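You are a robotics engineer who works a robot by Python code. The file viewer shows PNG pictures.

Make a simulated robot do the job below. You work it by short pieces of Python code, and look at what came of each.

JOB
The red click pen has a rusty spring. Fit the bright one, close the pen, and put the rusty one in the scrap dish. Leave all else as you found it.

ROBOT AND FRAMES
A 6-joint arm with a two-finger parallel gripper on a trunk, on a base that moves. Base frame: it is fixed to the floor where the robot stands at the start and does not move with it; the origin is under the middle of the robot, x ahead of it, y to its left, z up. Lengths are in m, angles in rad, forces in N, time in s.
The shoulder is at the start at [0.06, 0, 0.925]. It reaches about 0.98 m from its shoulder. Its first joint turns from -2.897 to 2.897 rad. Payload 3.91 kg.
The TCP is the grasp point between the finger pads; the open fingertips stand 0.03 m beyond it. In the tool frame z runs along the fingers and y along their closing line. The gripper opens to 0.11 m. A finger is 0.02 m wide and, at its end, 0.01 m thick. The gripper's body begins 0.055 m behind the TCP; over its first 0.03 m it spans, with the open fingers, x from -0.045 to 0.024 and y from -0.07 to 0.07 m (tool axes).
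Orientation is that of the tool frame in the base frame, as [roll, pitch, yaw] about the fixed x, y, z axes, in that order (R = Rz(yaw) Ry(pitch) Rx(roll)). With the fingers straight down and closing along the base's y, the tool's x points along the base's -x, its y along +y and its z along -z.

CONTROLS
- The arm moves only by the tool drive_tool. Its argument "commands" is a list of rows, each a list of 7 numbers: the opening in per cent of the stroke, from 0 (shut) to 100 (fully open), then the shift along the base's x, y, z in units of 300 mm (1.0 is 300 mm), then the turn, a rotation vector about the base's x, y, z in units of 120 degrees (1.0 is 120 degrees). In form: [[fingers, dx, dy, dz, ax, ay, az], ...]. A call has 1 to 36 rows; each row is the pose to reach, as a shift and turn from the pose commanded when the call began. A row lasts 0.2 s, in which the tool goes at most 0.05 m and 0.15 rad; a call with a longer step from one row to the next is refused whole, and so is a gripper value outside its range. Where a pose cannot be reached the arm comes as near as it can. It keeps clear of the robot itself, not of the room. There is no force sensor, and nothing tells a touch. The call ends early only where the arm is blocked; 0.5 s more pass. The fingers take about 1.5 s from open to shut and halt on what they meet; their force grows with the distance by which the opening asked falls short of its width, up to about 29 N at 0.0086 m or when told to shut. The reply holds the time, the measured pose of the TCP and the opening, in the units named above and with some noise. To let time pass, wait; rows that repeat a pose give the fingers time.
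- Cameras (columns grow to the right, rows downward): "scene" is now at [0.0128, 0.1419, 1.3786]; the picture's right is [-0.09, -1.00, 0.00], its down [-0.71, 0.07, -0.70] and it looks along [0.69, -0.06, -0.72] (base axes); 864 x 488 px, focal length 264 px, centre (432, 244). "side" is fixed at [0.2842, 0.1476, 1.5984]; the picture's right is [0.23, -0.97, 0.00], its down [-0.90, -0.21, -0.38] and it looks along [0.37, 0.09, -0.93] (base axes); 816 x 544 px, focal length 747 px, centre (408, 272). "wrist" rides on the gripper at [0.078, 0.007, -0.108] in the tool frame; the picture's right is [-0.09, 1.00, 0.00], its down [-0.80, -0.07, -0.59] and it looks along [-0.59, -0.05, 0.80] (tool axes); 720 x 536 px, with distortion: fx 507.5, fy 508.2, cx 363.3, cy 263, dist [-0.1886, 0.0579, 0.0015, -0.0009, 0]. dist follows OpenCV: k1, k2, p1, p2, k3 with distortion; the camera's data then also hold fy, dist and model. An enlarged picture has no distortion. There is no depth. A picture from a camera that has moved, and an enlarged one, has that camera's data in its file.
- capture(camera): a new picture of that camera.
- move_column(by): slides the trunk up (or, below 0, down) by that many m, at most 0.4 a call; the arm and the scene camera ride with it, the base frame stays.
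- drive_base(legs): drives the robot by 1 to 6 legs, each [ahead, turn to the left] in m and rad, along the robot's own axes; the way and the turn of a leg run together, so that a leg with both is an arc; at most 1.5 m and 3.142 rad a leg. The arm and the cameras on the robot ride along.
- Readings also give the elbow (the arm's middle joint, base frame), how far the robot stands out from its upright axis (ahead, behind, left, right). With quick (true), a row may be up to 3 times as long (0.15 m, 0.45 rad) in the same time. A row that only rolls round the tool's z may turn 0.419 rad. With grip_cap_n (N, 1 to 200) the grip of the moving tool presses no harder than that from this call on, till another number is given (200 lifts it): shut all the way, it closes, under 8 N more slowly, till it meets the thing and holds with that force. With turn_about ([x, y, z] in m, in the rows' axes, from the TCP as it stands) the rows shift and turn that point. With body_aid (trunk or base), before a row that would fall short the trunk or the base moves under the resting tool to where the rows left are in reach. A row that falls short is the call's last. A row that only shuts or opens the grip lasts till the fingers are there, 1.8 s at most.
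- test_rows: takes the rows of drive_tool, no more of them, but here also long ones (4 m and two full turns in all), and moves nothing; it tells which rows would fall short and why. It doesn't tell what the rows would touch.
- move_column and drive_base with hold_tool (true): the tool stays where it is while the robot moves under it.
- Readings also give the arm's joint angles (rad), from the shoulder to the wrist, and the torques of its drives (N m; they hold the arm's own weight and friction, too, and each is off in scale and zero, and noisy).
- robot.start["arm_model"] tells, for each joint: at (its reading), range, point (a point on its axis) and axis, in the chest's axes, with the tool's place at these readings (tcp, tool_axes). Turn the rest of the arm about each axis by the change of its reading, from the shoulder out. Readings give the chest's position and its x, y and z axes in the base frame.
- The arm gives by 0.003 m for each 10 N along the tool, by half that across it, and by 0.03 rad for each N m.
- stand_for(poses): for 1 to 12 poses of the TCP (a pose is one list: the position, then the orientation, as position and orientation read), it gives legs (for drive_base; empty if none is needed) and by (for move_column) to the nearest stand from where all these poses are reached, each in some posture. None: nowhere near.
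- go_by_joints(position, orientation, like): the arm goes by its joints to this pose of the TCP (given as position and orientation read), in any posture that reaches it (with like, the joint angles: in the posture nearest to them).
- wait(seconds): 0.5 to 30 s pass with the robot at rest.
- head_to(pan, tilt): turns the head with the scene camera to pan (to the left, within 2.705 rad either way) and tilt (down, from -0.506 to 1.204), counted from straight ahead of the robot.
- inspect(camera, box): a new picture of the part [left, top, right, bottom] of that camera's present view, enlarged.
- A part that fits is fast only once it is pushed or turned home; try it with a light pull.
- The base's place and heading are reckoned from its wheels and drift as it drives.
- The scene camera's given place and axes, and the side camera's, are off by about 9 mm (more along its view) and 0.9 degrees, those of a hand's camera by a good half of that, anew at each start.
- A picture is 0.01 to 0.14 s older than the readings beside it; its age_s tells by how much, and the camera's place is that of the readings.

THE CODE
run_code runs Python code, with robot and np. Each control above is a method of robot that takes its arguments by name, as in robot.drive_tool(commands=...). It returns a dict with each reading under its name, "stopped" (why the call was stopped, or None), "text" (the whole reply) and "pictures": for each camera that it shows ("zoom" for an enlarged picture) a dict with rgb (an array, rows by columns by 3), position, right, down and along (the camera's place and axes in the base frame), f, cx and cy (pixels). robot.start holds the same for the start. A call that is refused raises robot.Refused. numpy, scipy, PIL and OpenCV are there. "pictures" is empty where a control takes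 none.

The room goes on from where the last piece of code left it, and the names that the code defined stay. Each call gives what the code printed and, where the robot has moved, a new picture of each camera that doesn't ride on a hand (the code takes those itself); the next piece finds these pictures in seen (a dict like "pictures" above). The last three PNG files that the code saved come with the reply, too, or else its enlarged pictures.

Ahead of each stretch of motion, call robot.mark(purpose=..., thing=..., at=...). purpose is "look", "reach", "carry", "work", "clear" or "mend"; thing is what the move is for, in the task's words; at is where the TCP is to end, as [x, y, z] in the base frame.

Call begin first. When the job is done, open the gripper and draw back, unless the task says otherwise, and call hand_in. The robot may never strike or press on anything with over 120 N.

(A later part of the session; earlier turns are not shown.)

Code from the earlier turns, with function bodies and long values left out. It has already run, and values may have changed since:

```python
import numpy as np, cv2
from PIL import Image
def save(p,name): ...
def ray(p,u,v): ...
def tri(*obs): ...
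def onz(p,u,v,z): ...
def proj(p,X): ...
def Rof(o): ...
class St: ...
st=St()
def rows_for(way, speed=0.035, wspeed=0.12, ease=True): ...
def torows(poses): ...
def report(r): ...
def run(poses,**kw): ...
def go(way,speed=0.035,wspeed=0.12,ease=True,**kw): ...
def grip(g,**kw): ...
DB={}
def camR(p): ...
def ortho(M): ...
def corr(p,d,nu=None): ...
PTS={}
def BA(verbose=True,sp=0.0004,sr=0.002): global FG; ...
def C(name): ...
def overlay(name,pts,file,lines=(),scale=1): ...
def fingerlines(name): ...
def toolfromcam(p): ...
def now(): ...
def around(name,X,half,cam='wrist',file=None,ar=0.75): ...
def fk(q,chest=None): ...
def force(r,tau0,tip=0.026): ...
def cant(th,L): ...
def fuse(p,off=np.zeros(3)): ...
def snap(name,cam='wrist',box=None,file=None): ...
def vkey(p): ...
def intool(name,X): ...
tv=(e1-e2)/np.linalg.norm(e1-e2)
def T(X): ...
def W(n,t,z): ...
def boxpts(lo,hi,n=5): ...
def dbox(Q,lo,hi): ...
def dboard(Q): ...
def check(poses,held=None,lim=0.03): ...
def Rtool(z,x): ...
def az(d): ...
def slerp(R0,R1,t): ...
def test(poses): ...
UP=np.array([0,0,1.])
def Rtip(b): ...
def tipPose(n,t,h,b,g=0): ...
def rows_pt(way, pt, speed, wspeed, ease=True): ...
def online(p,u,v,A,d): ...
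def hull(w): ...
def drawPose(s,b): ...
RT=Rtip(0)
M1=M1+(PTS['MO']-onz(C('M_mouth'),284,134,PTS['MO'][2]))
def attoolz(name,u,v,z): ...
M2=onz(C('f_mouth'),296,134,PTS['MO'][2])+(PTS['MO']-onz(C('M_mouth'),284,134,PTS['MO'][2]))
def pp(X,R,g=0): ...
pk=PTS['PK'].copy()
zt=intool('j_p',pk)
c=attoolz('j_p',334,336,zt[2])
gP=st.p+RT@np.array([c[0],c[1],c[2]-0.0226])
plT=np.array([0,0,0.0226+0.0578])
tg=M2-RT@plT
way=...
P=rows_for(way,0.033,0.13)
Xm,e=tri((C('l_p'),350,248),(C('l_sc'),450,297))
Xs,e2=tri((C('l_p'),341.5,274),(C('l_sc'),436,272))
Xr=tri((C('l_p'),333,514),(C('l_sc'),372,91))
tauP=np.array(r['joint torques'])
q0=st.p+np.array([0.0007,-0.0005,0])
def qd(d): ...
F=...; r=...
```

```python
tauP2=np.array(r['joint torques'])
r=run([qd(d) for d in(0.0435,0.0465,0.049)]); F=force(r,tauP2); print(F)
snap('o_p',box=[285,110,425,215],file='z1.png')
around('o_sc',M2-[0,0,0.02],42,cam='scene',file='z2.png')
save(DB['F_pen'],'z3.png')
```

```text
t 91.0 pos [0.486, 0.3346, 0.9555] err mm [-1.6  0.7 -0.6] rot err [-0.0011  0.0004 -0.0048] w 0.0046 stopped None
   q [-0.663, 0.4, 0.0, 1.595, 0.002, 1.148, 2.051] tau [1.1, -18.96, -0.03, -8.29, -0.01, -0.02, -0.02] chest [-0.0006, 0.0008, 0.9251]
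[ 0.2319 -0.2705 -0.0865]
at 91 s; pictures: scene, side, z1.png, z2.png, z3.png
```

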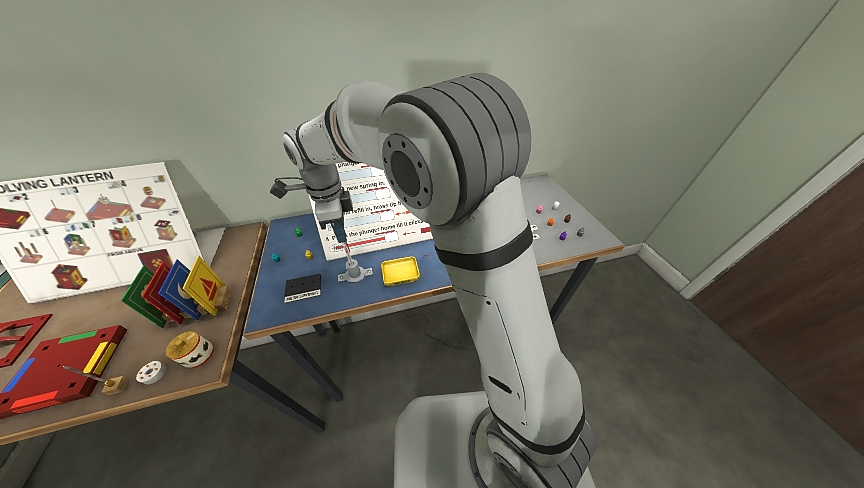

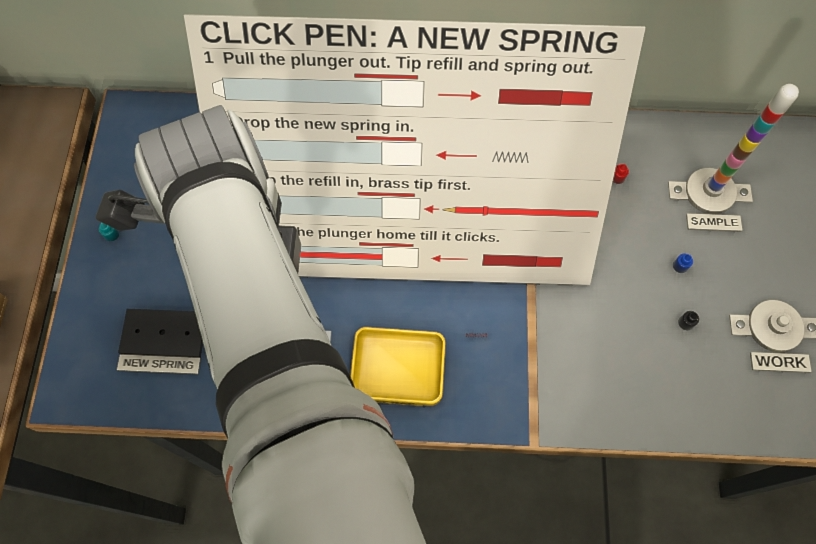

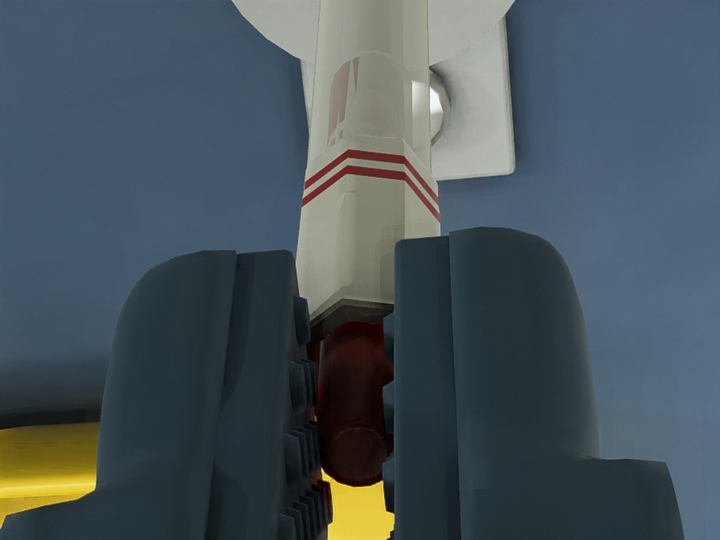

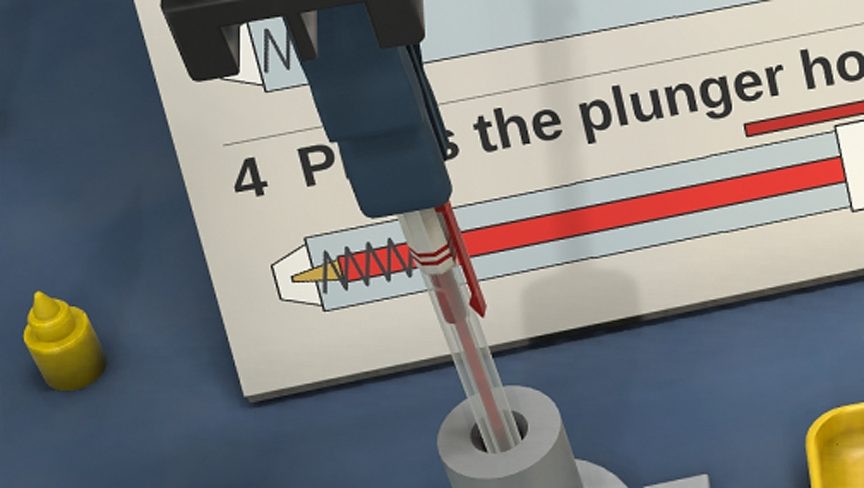

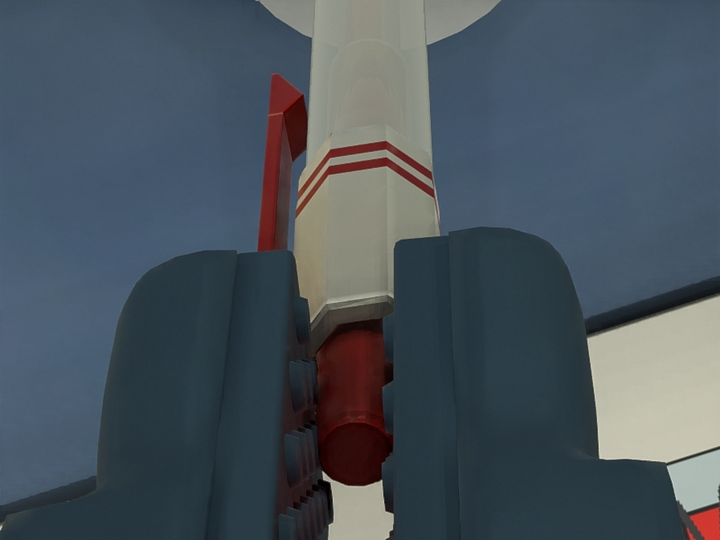

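```python
r=run([qd(0.051)]); F=force(r,tauP2); print(F)
snap('p_p',box=[285,110,425,215],file='z1.png')
around('p_sc',M2-[0,0,0.02],42,cam='scene',file='z2.png')
```

```text
t 91.5 pos [0.4883, 0.3341, 0.9552] err mm [0.7 0.2 1.1] rot err [ 0.0009  0.0008 -0.0048] w 0.0046 stopped None
   q [-0.663, 0.4, 0.0, 1.597, 0.002, 1.145, 2.049] tau [0.58, -18.47, 0.01, -8.34, 0.1, 0.0, 0.05] chest [-0.0005, 0.0008, 0.9251]
[-0.1515  0.1521 -0.3772]
at 91 s; pictures: scene, side, z1.png, z2.png
```

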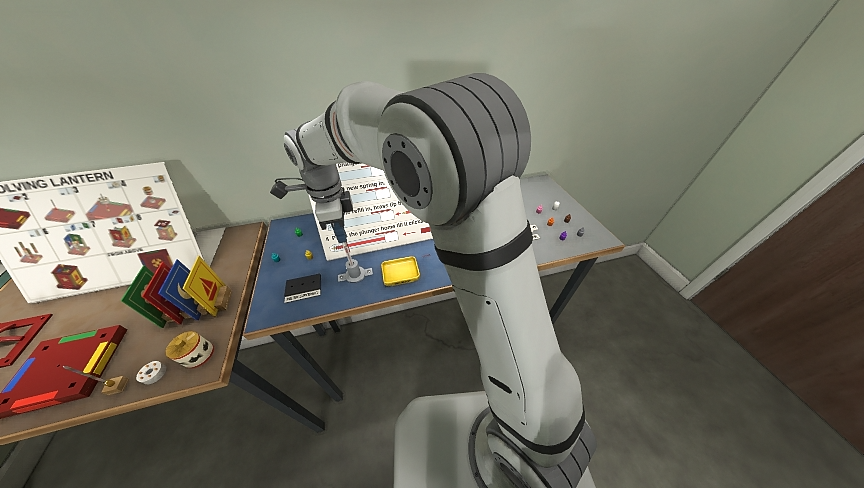

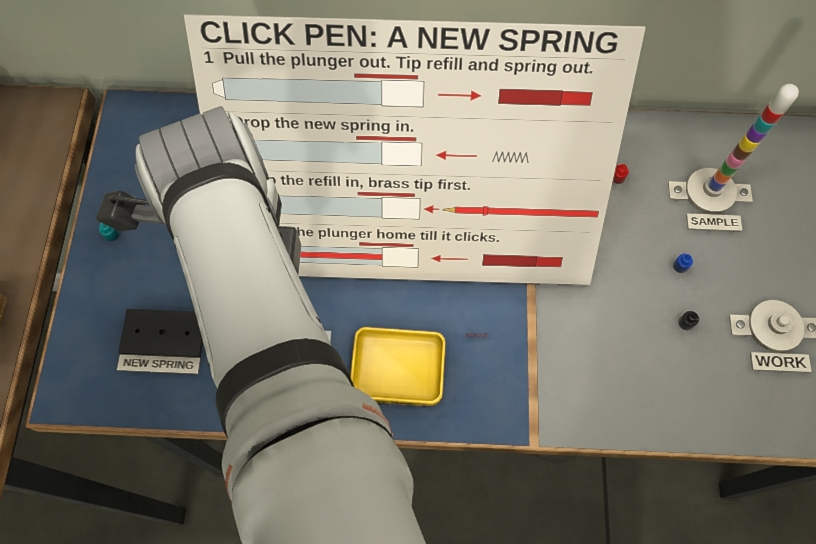

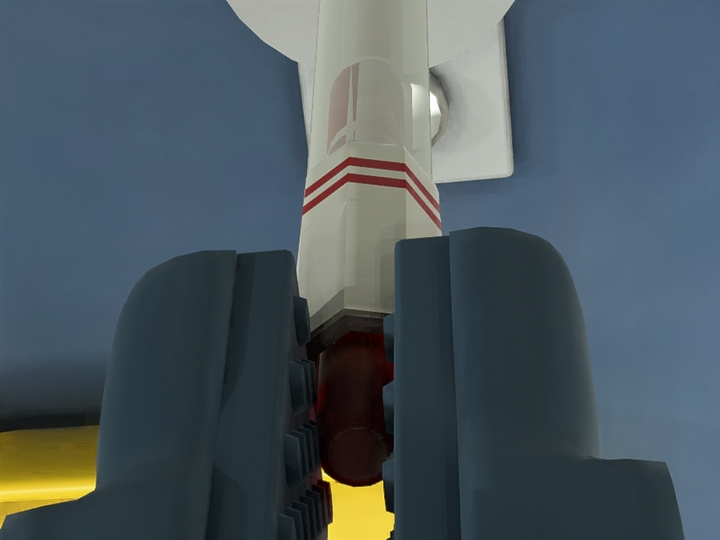

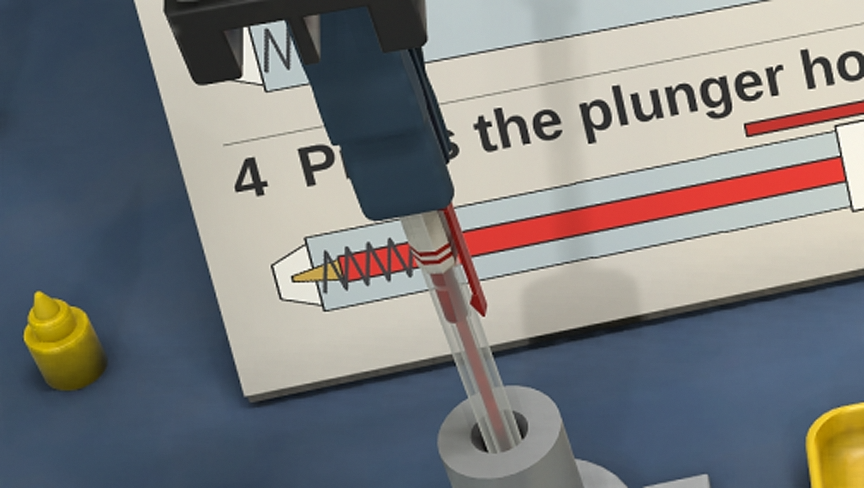

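```python
def rect(name,top,ax,L=0.065,Wd=0.012,res=0.00008):
    # view along the pen's axis, resampled in mm below the mouth
    p=C(name); v=top-np.array(p['position']); side=np.cross(v,ax); side/=np.linalg.norm(side)
    s=np.arange(-0.015,L,res); w=np.arange(-Wd,Wd,res)
    X=top[None,None]-s[:,None,None]*ax+w[None,:,None]*side; q=X-np.array(p['position'])
    z=q@p['along']; u=p['cx']+p['f']*(q@p['right'])/z; vv=p['cy']+p['f']*(q@p['down'])/z
    return cv2.remap(p['rgb'],u.astype(np.float32),vv.astype(np.float32),cv2.INTER_CUBIC)
m0=np.array([0.4876,0.3311,0.9241]); a0=m0-np.array([0.4869,0.3335,0.83]); a0/=np.linalg.norm(a0)
m1=np.array([0.4875,0.3339,0.9241])
ims=[rect('B_sc',m0,a0),rect('z6',m0,a0),rect('n_sc',m1,UP),rect('o_sc',m1,UP),rect('p_sc',m1,UP)]
im=np.hstack(ims).copy()
for mm in range(0,65,5):
    y=int((mm+15)/0.08); cv2.line(im,(0,y),(25,y),(0,255,0),1); cv2.putText(im,str(mm),(28,y+4),0,0.45,(0,120,0),1)
    for k in range(1,5): cv2.line(im,(300*k-12,y),(300*k+12,y),(0,255,0),1)
Image.fromarray(im).save('z1.png')
```

```text
at 91 s; pictures: z1.png
```

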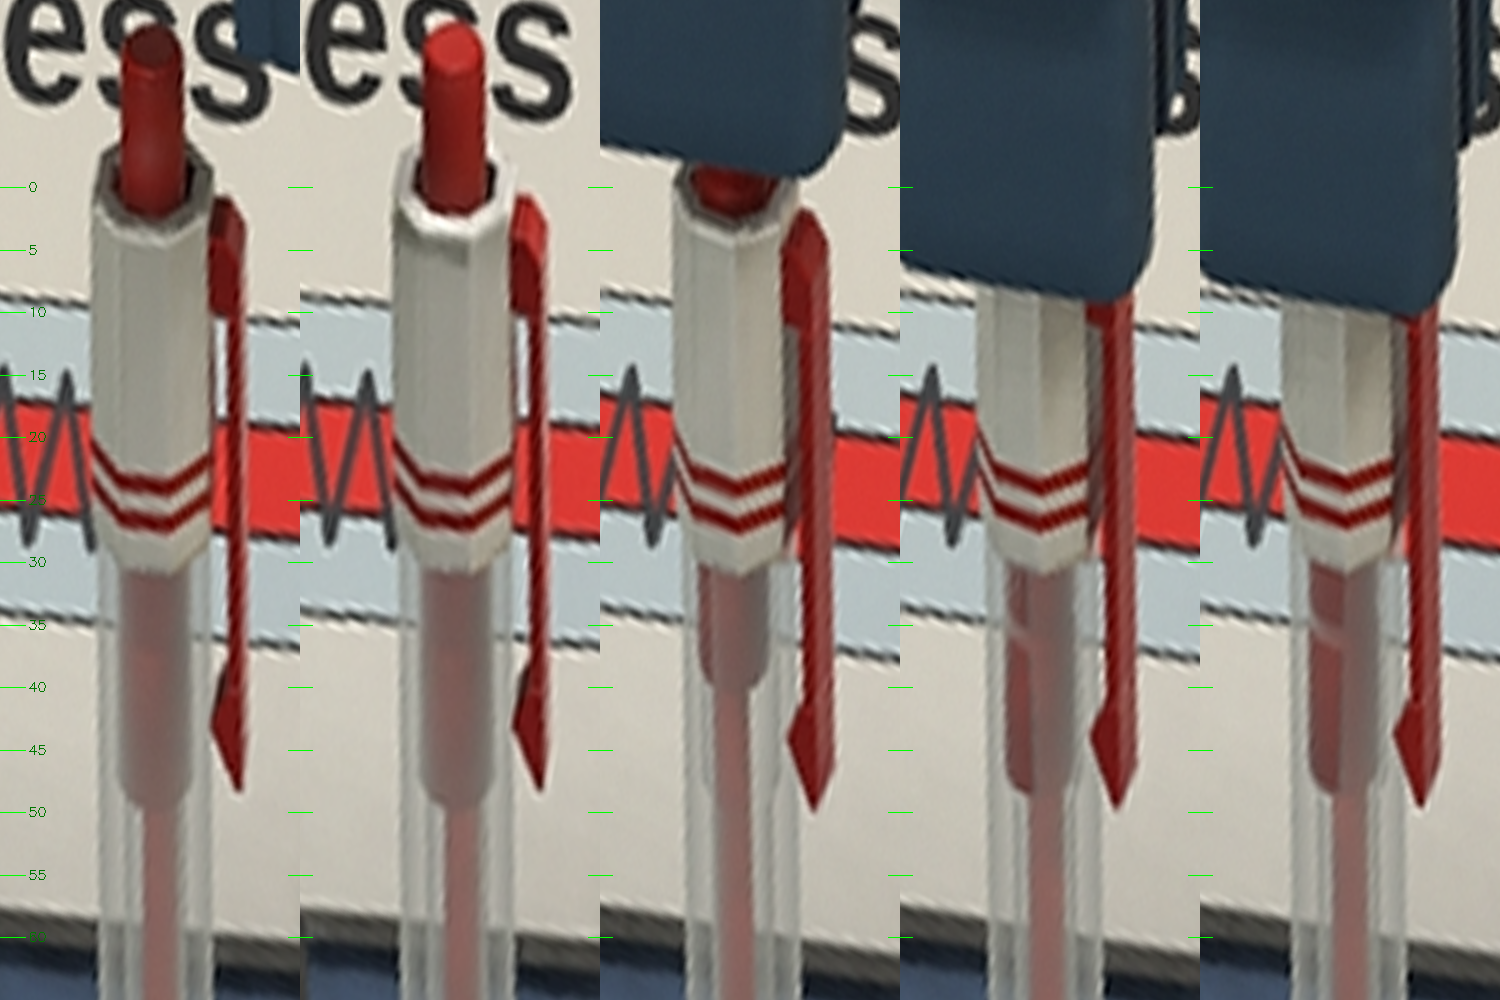

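```python
robot.mark(purpose='reach',thing='plunger button, gripped higher to press it through',at=[st.p[0],st.p[1],0.9628])
r=grip(9.5)
pU=np.array([st.p[0],st.p[1],0.9628])
r=go([(pU,RT,9.5)],speed=0.008)
snap('q_p',box=[285,110,425,215],file='z1.png')
around('q_sc',M2-[0,0,0.02],42,cam='scene',file='z2.png')
```

```text
t 92.0 pos [0.4883, 0.3341, 0.955] err mm [0.7 0.2 0.9] rot err [-0.0011  0.0004 -0.0048] w 0.0107 stopped None
   q [-0.663, 0.4, 0.0, 1.597, 0.002, 1.145, 2.049] tau [0.68, -18.44, 0.09, -8.17, 0.1, 0.01, 0.08] chest [-0.0006, 0.0008, 0.9251]
t 93.2 pos [0.4862, 0.3339, 0.9633] err mm [-1.4 -0.   0.5] rot err [ 0.0011 -0.0004 -0.0048] w 0.0107 stopped None
   q [-0.663, 0.391, 0.0, 1.587, 0.002, 1.164, 2.049] tau [0.34, -17.97, 0.11, -8.18, 0.05, -0.03, 0.05] chest [-0.0007, 0.0008, 0.9251]
at 93 s; pictures: scene, side, z1.png, z2.png
```

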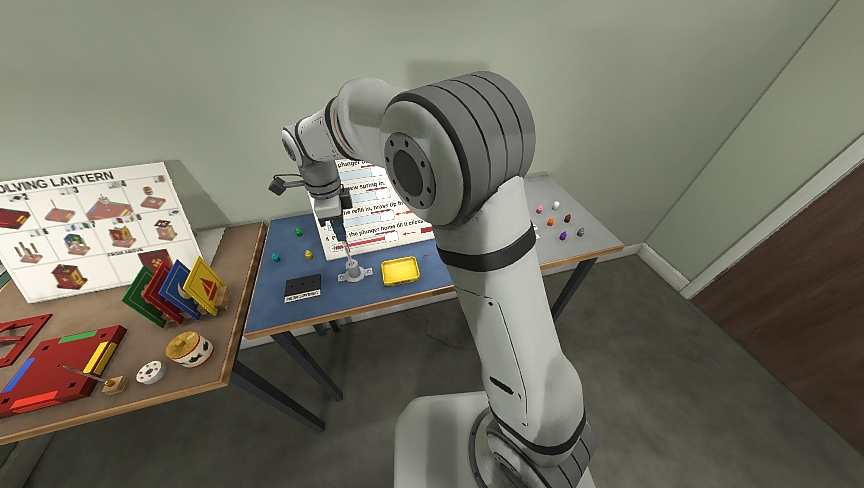

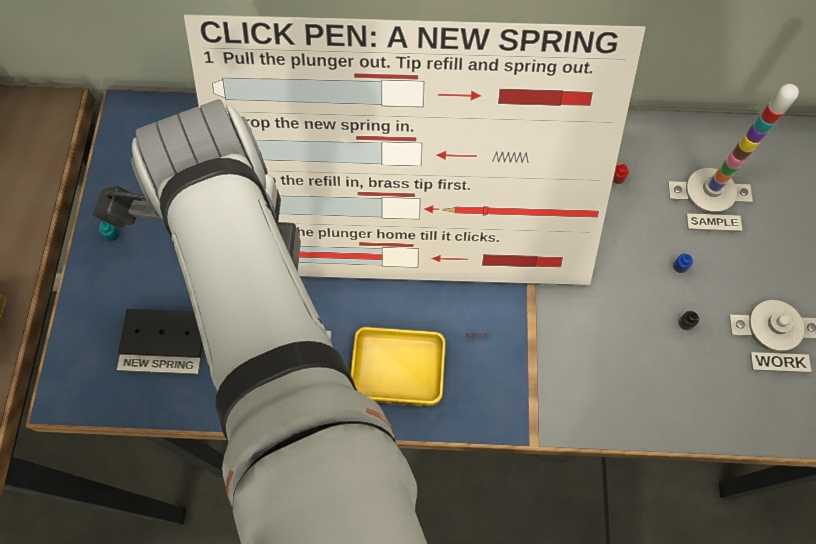

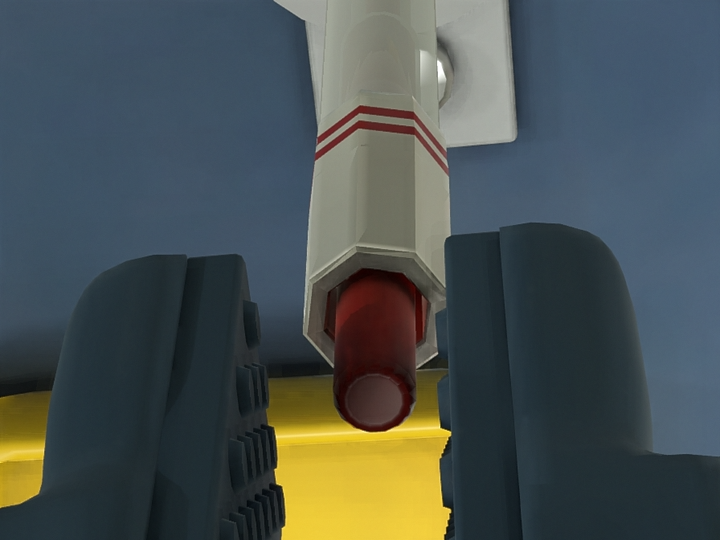

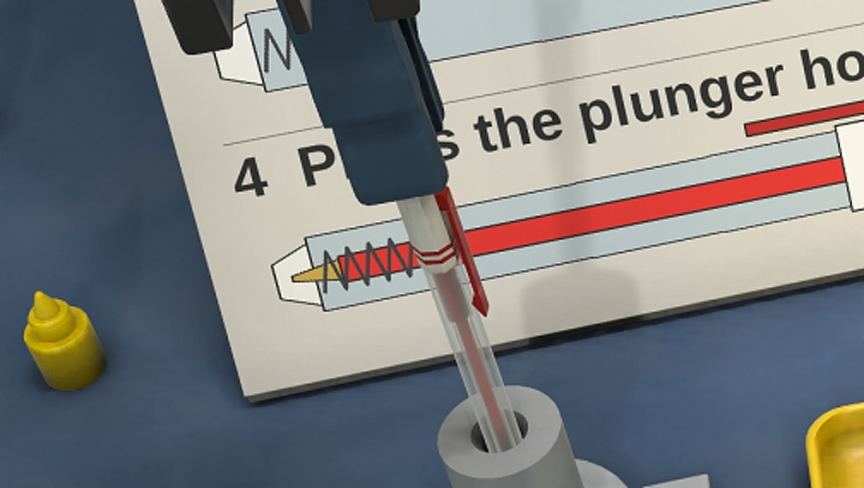

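```python
def protr(name,mu,tu,zm=0.9241):
    p=C(name); M=onz(p,*mu,zm); s,e=online(p,*tu,M,UP); return M,s,e
print('start',protr('B_pen',(375,281),(367,356))); print('now',protr('q_p',(376,311),(375,400)))
M3=protr('q_p',(376,311),(375,400))[0]; print(intool('q_p',M3))
def sheet(items,file='z1.png'):
    im=np.hstack([rect(*it) for it in items]).copy()
    for mm in range(0,65,5):
        y=int((mm+15)/0.08); cv2.line(im,(0,y),(25,y),(0,255,0),1); cv2.putText(im,str(mm),(28,y+4),0,0.45,(0,120,0),1)
        for k in range(1,len(items)): cv2.line(im,(300*k-12,y),(300*k+12,y),(0,255,0),1)
    Image.fromarray(im).save(file)
sheet([('z6',m0,a0),('q_sc',M3,UP),('p_sc',m1,UP)])
```

```text
start (array([0.4879, 0.331 , 0.9241]), np.float64(0.011310543298249338), np.float64(0.0004412232513070834))
now (array([0.4881, 0.3347, 0.9241]), np.float64(0.012097950059387212), np.float64(7.458977572706572e-06))
[0.0006 0.001  0.0389]
at 93 s; pictures: z1.png
```

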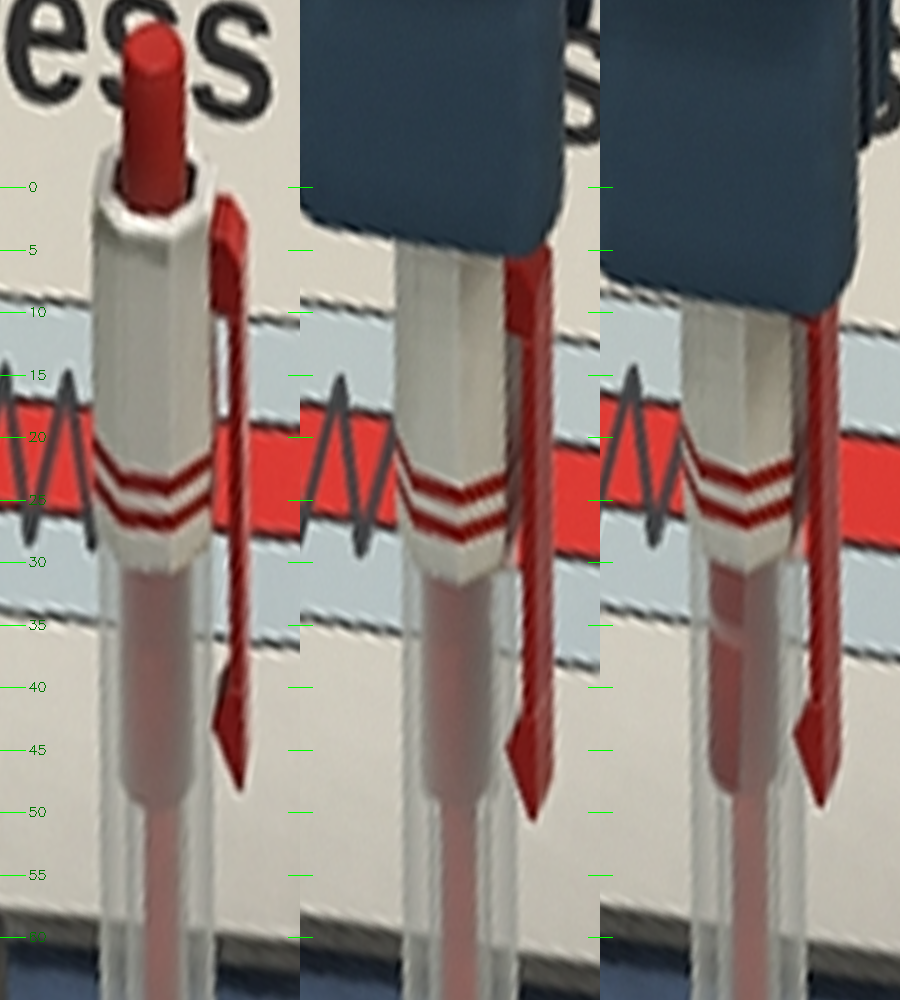

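```python
pG=st.p+RT@np.array([0.0003,0.0006,0.0007])
r=run([(pG,RT,0)])
r=grip(0) if r['width']>0.0052 else r
tauQ=np.array(r['joint torques'])
snap('r_p',box=[285,110,425,215],file='z1.png')
robot.mark(purpose='work',thing='plunger: press it home till it clicks',at=list(pG-[0,0,0.008]))
r=run([(pG-[0,0,d],RT,0) for d in(0.003,0.006)]); F=force(r,tauQ); print(F)
snap('s_p',box=[285,110,425,215],file='z2.png')
around('s_sc',M2-[0,0,0.02],42,cam='scene')
sheet([('z6',m0,a0),('s_sc',m1,UP),('p_sc',m1,UP)],'z3.png')
```

```text
t 93.9 pos [0.4875, 0.3353, 0.9634] err mm [-0.6  1.   1.3] rot err [ 0.0009  0.0008 -0.0048] w 0.0046 stopped None
   q [-0.663, 0.394, 0.0, 1.581, 0.002, 1.166, 2.049] tau [0.62, -18.19, 0.07, -8.11, 0.05, -0.08, 0.05] chest [-0.0007, 0.0007, 0.9251]
t 94.7 pos [0.4876, 0.3353, 0.9597] err mm [-0.5  1.   3.6] rot err [ 0.0011 -0.0004 -0.0028] w 0.0046 stopped None
   q [-0.665, 0.396, 0.0, 1.59, 0.002, 1.154, 2.051] tau [0.72, -15.97, 0.01, -6.21, 0.09, -0.06, 0.06] chest [-0.0008, 0.0006, 0.9253]
[-0.1957  0.0471 -4.7398]
at 95 s; pictures: scene, side, z1.png, z2.png, z3.png
```

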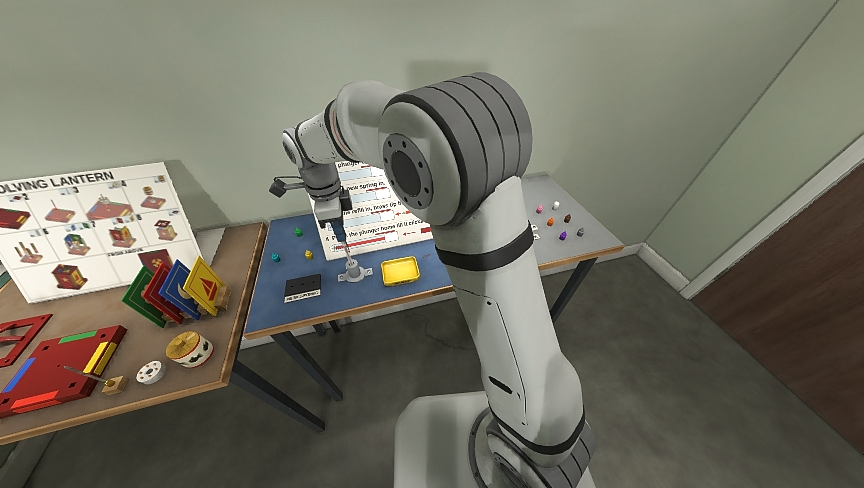

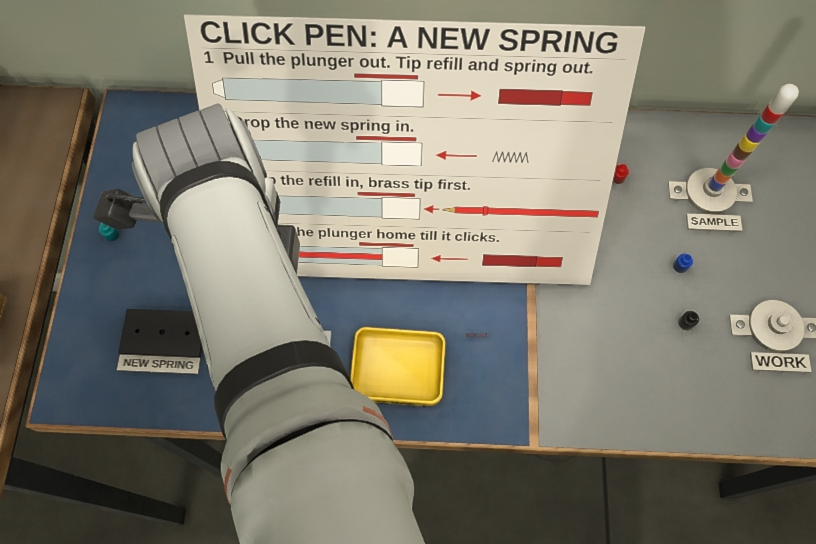

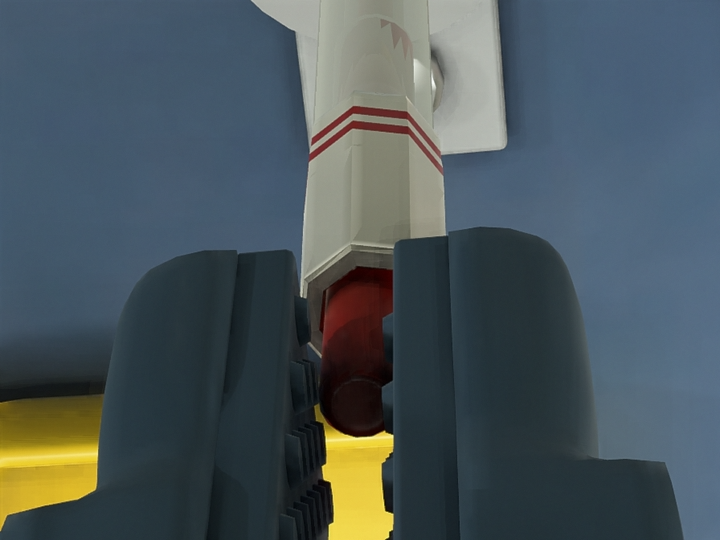

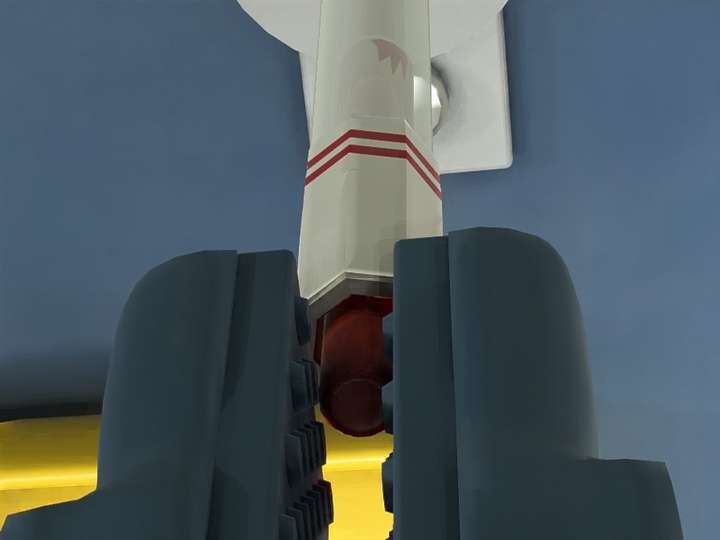

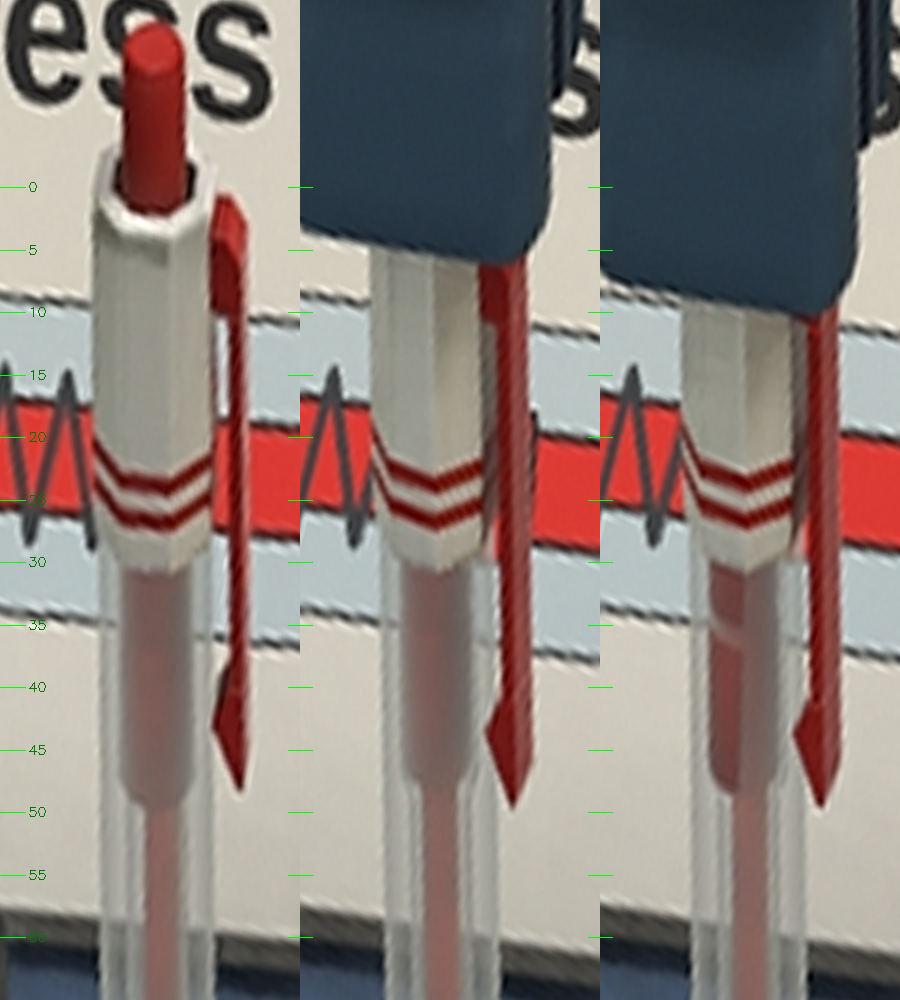

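```python
r=run([(pG-[0,0,d],RT,0) for d in(0.0075,0.009)]); F=force(r,tauQ); print(F)
snap('t_p',box=[285,110,425,215],file='z2.png')
around('t_sc',M2-[0,0,0.02],42,cam='scene')
sheet([('z6',m0,a0),('t_sc',m1,UP),('s_sc',m1,UP)],'z3.png')
```

```text
t 95.3 pos [0.4874, 0.3354, 0.9596] err mm [-0.7  1.1  6.5] rot err [ 0.0054 -0.0016 -0.0018] w 0.0046 stopped None
   q [-0.665, 0.396, 0.0, 1.592, 0.002, 1.15, 2.051] tau [0.53, -11.93, 0.19, -4.01, 0.07, -0.06, 0.09] chest [-0.0011, 0.0005, 0.9253]
[ -0.1089   0.0684 -11.5217]
at 95 s; pictures: scene, side, z2.png, z3.png
```

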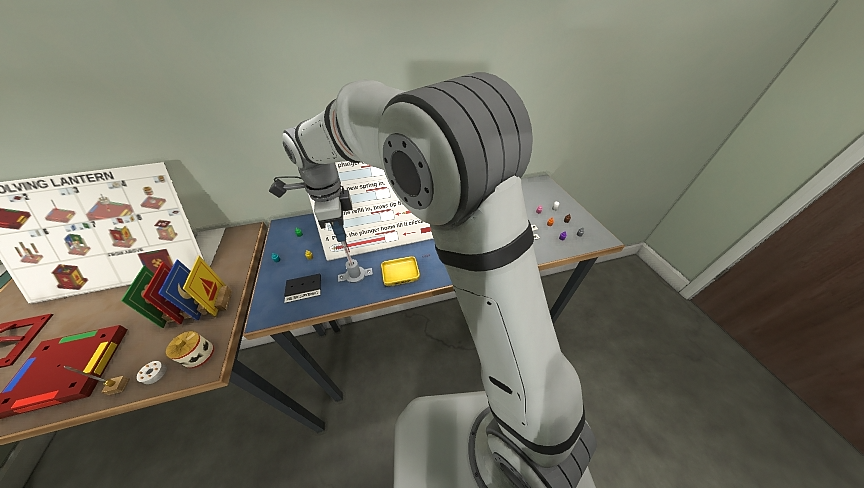

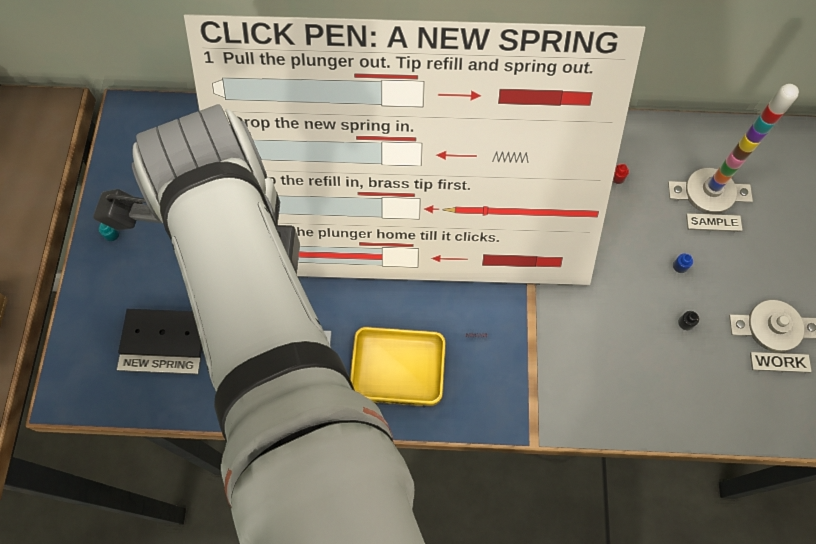

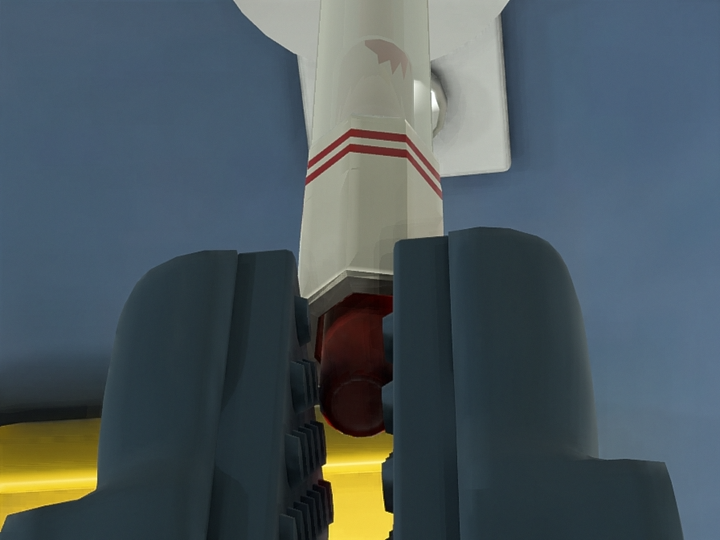

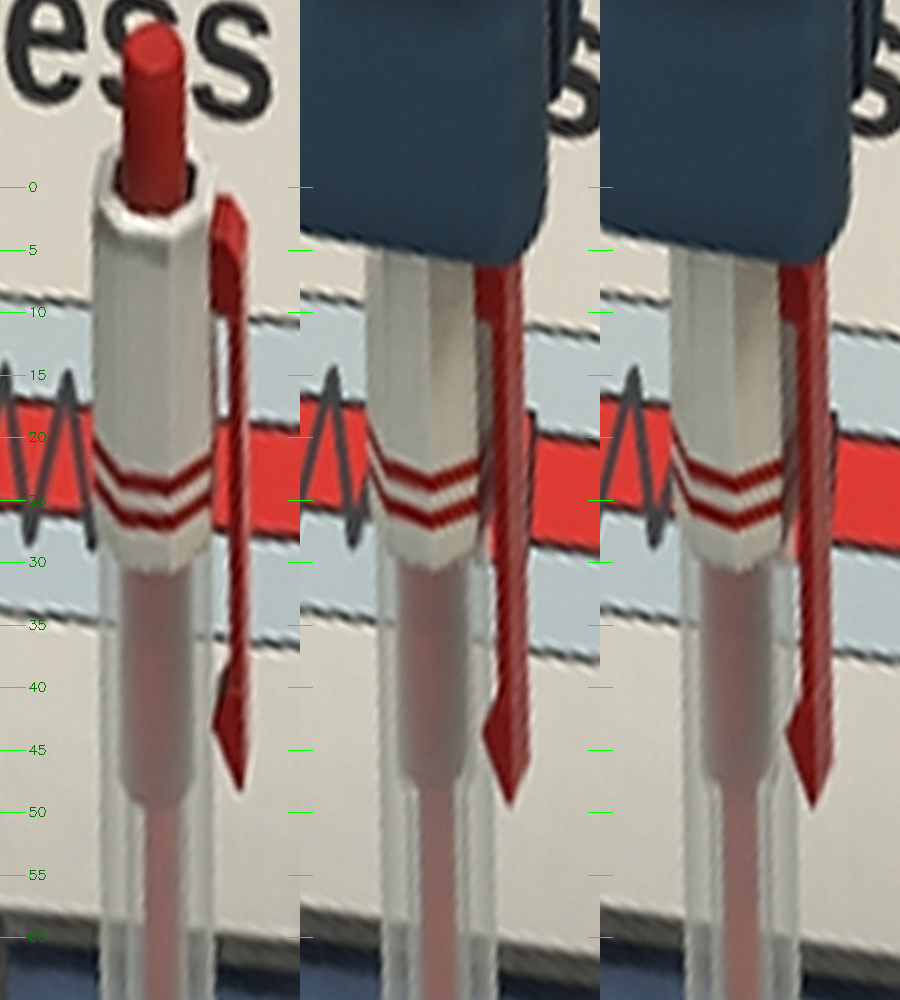

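```python
def enh(a,lo=2,hi=98):
    a=a.astype(float); out=np.zeros_like(a)
    for c in range(3):
        l,h=np.percentile(a[...,c],[lo,hi]); out[...,c]=np.clip((a[...,c]-l)/(h-l),0,1)*255
    return out.astype(np.uint8)
cr=[]
for k in('M_mouth','Y_mouth','f_mouth','j_mouth'):
    a=DB[k]['rgb'][320:450,360:490].astype(float); ref=a[50:100,35:85].reshape(-1,3); mu=np.median(ref,0)
    cr.append(cv2.resize(np.clip((a-mu)*7+128,0,255).astype(np.uint8),None,fx=3,fy=3,interpolation=cv2.INTER_CUBIC))
Image.fromarray(np.hstack(cr)).save('z1.png')
mo=PTS['MO']
ims=[rect(k,m,UP,L=0.10,res=0.0001) for k,m in(('K_sc',mo),('O_sc',mo),('i_sc',M2),('m_sc',m1),('X_sc',M1))]
im=np.hstack(ims).astype(float); red=im[...,0]-im[...,1]
Image.fromarray(np.hstack([im.astype(np.uint8)])).save('z2.png')
Image.fromarray(np.clip(red*5,0,255).astype(np.uint8)).save('z3.png')
```

```text
at 95 s; pictures: z1.png, z2.png, z3.png
```

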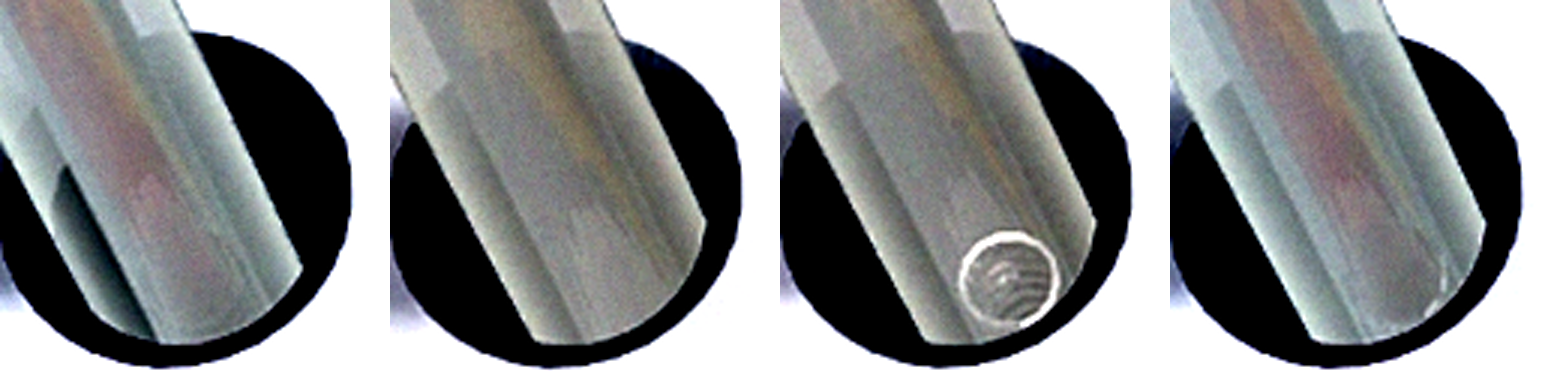

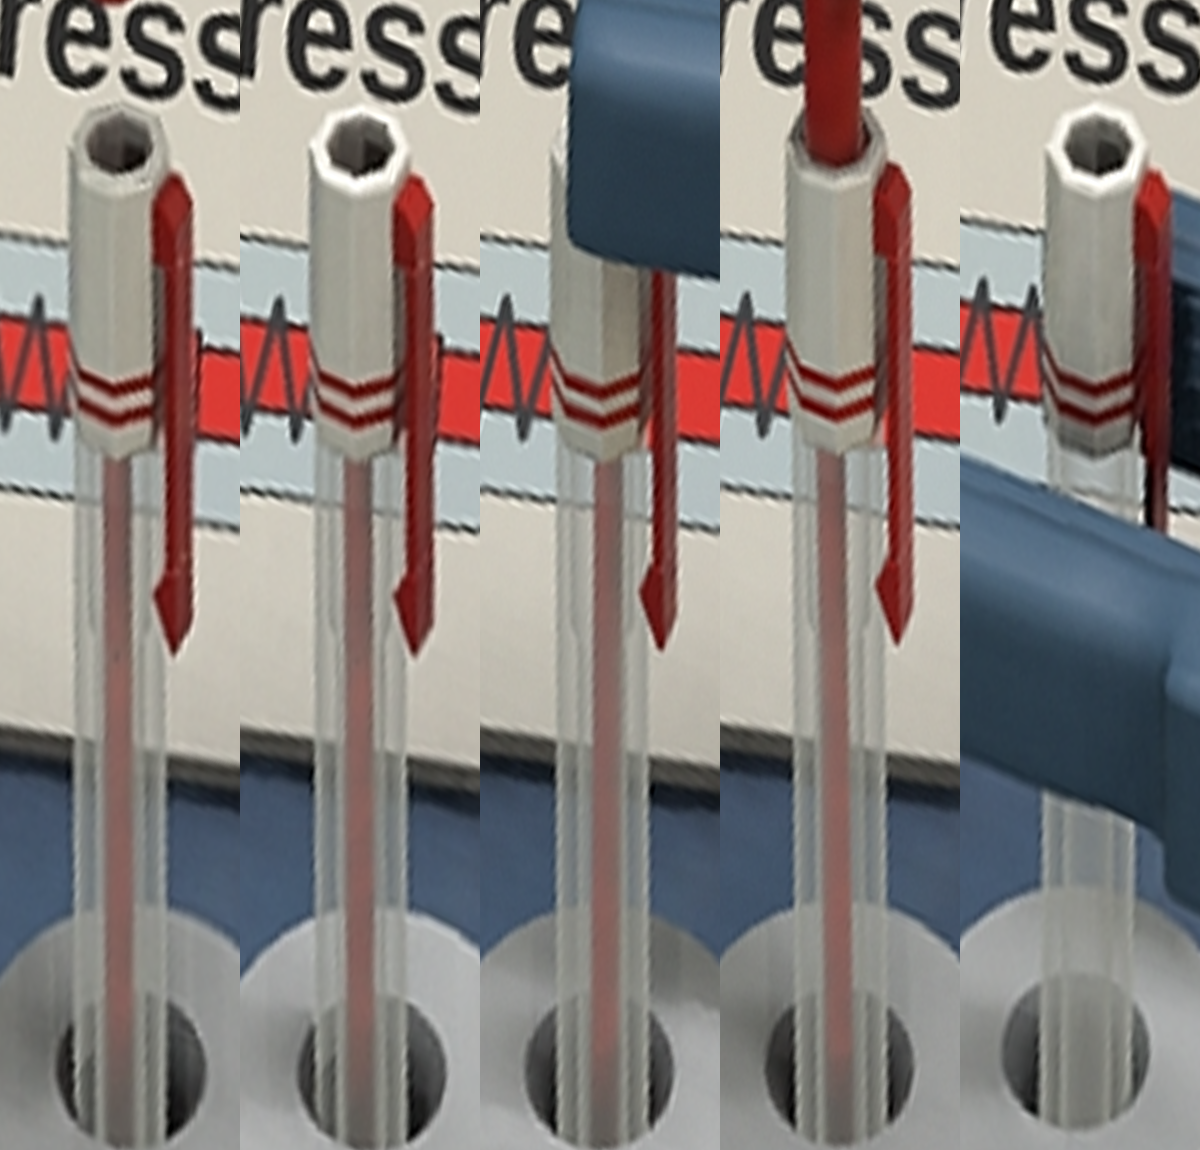

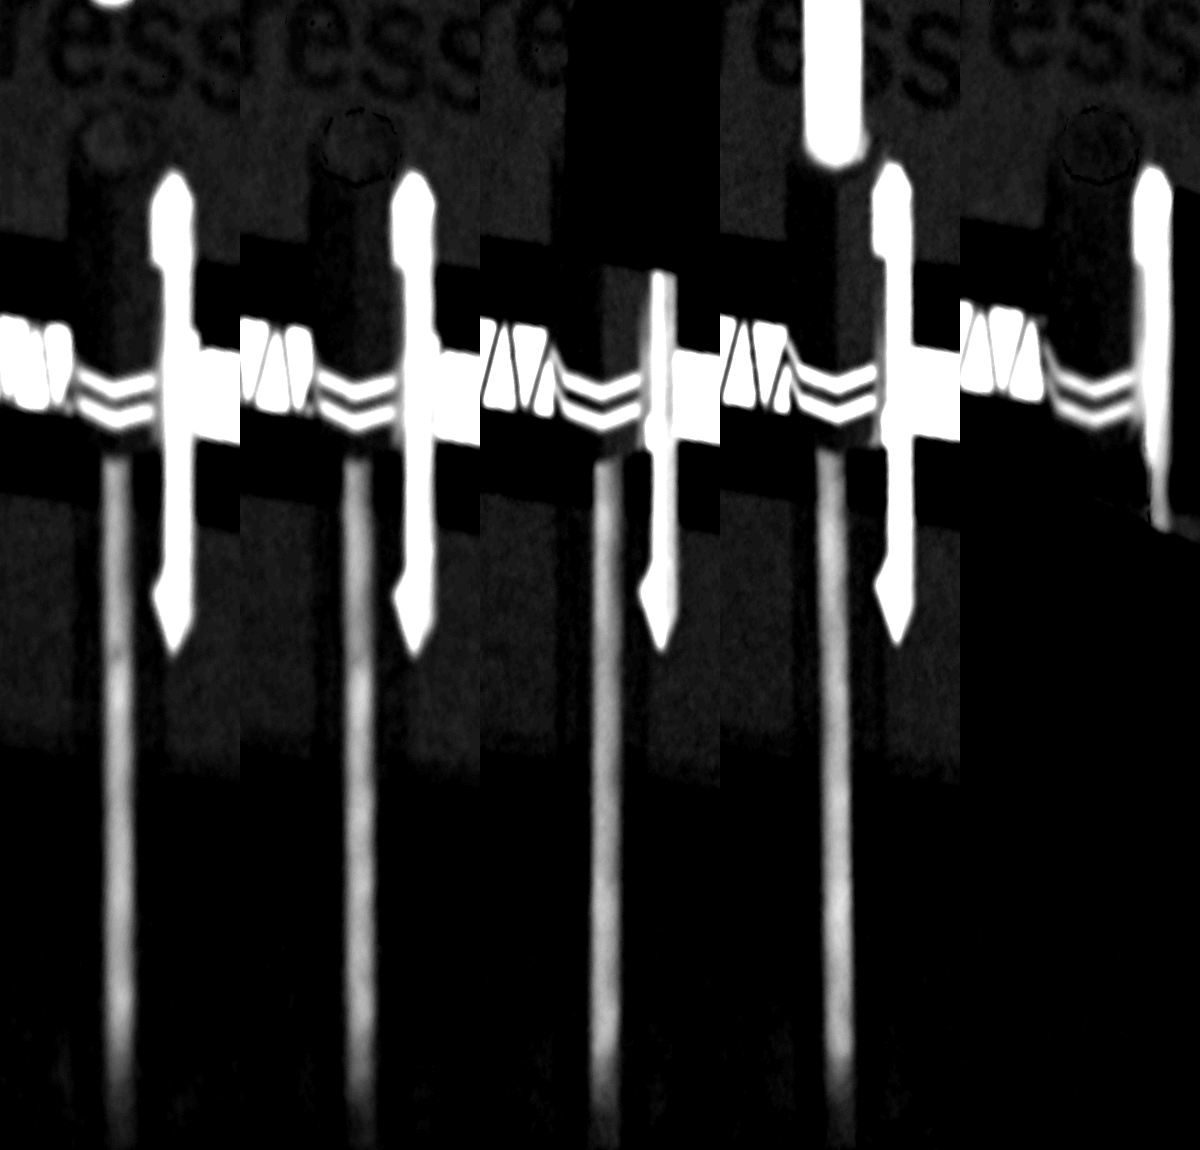

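```python
r=run([(pG-[0,0,d],RT,0) for d in(0.0105,0.012)]); F=force(r,tauQ); print(F)
snap('u_p',box=[285,110,425,215],file='z2.png')
around('u_sc',M2-[0,0,0.02],42,cam='scene')
sheet([('z6',m0,a0),('u_sc',m1,UP),('t_sc',m1,UP)],'z3.png')
```

```text
t 96.0 pos [0.4879, 0.3341, 0.9581] err mm [-0.2 -0.2  8. ] rot err [ 0.0077 -0.0032 -0.0038] w 0.0046 stopped None
   q [-0.663, 0.394, 0.0, 1.597, 0.002, 1.145, 2.051] tau [0.55, -7.91, 0.31, -1.81, -0.03, -0.02, 0.07] chest [-0.0009, -0.0004, 0.9242]
[  0.1012  -0.2977 -18.2191]
at 96 s; pictures: scene, side, z2.png, z3.png
```

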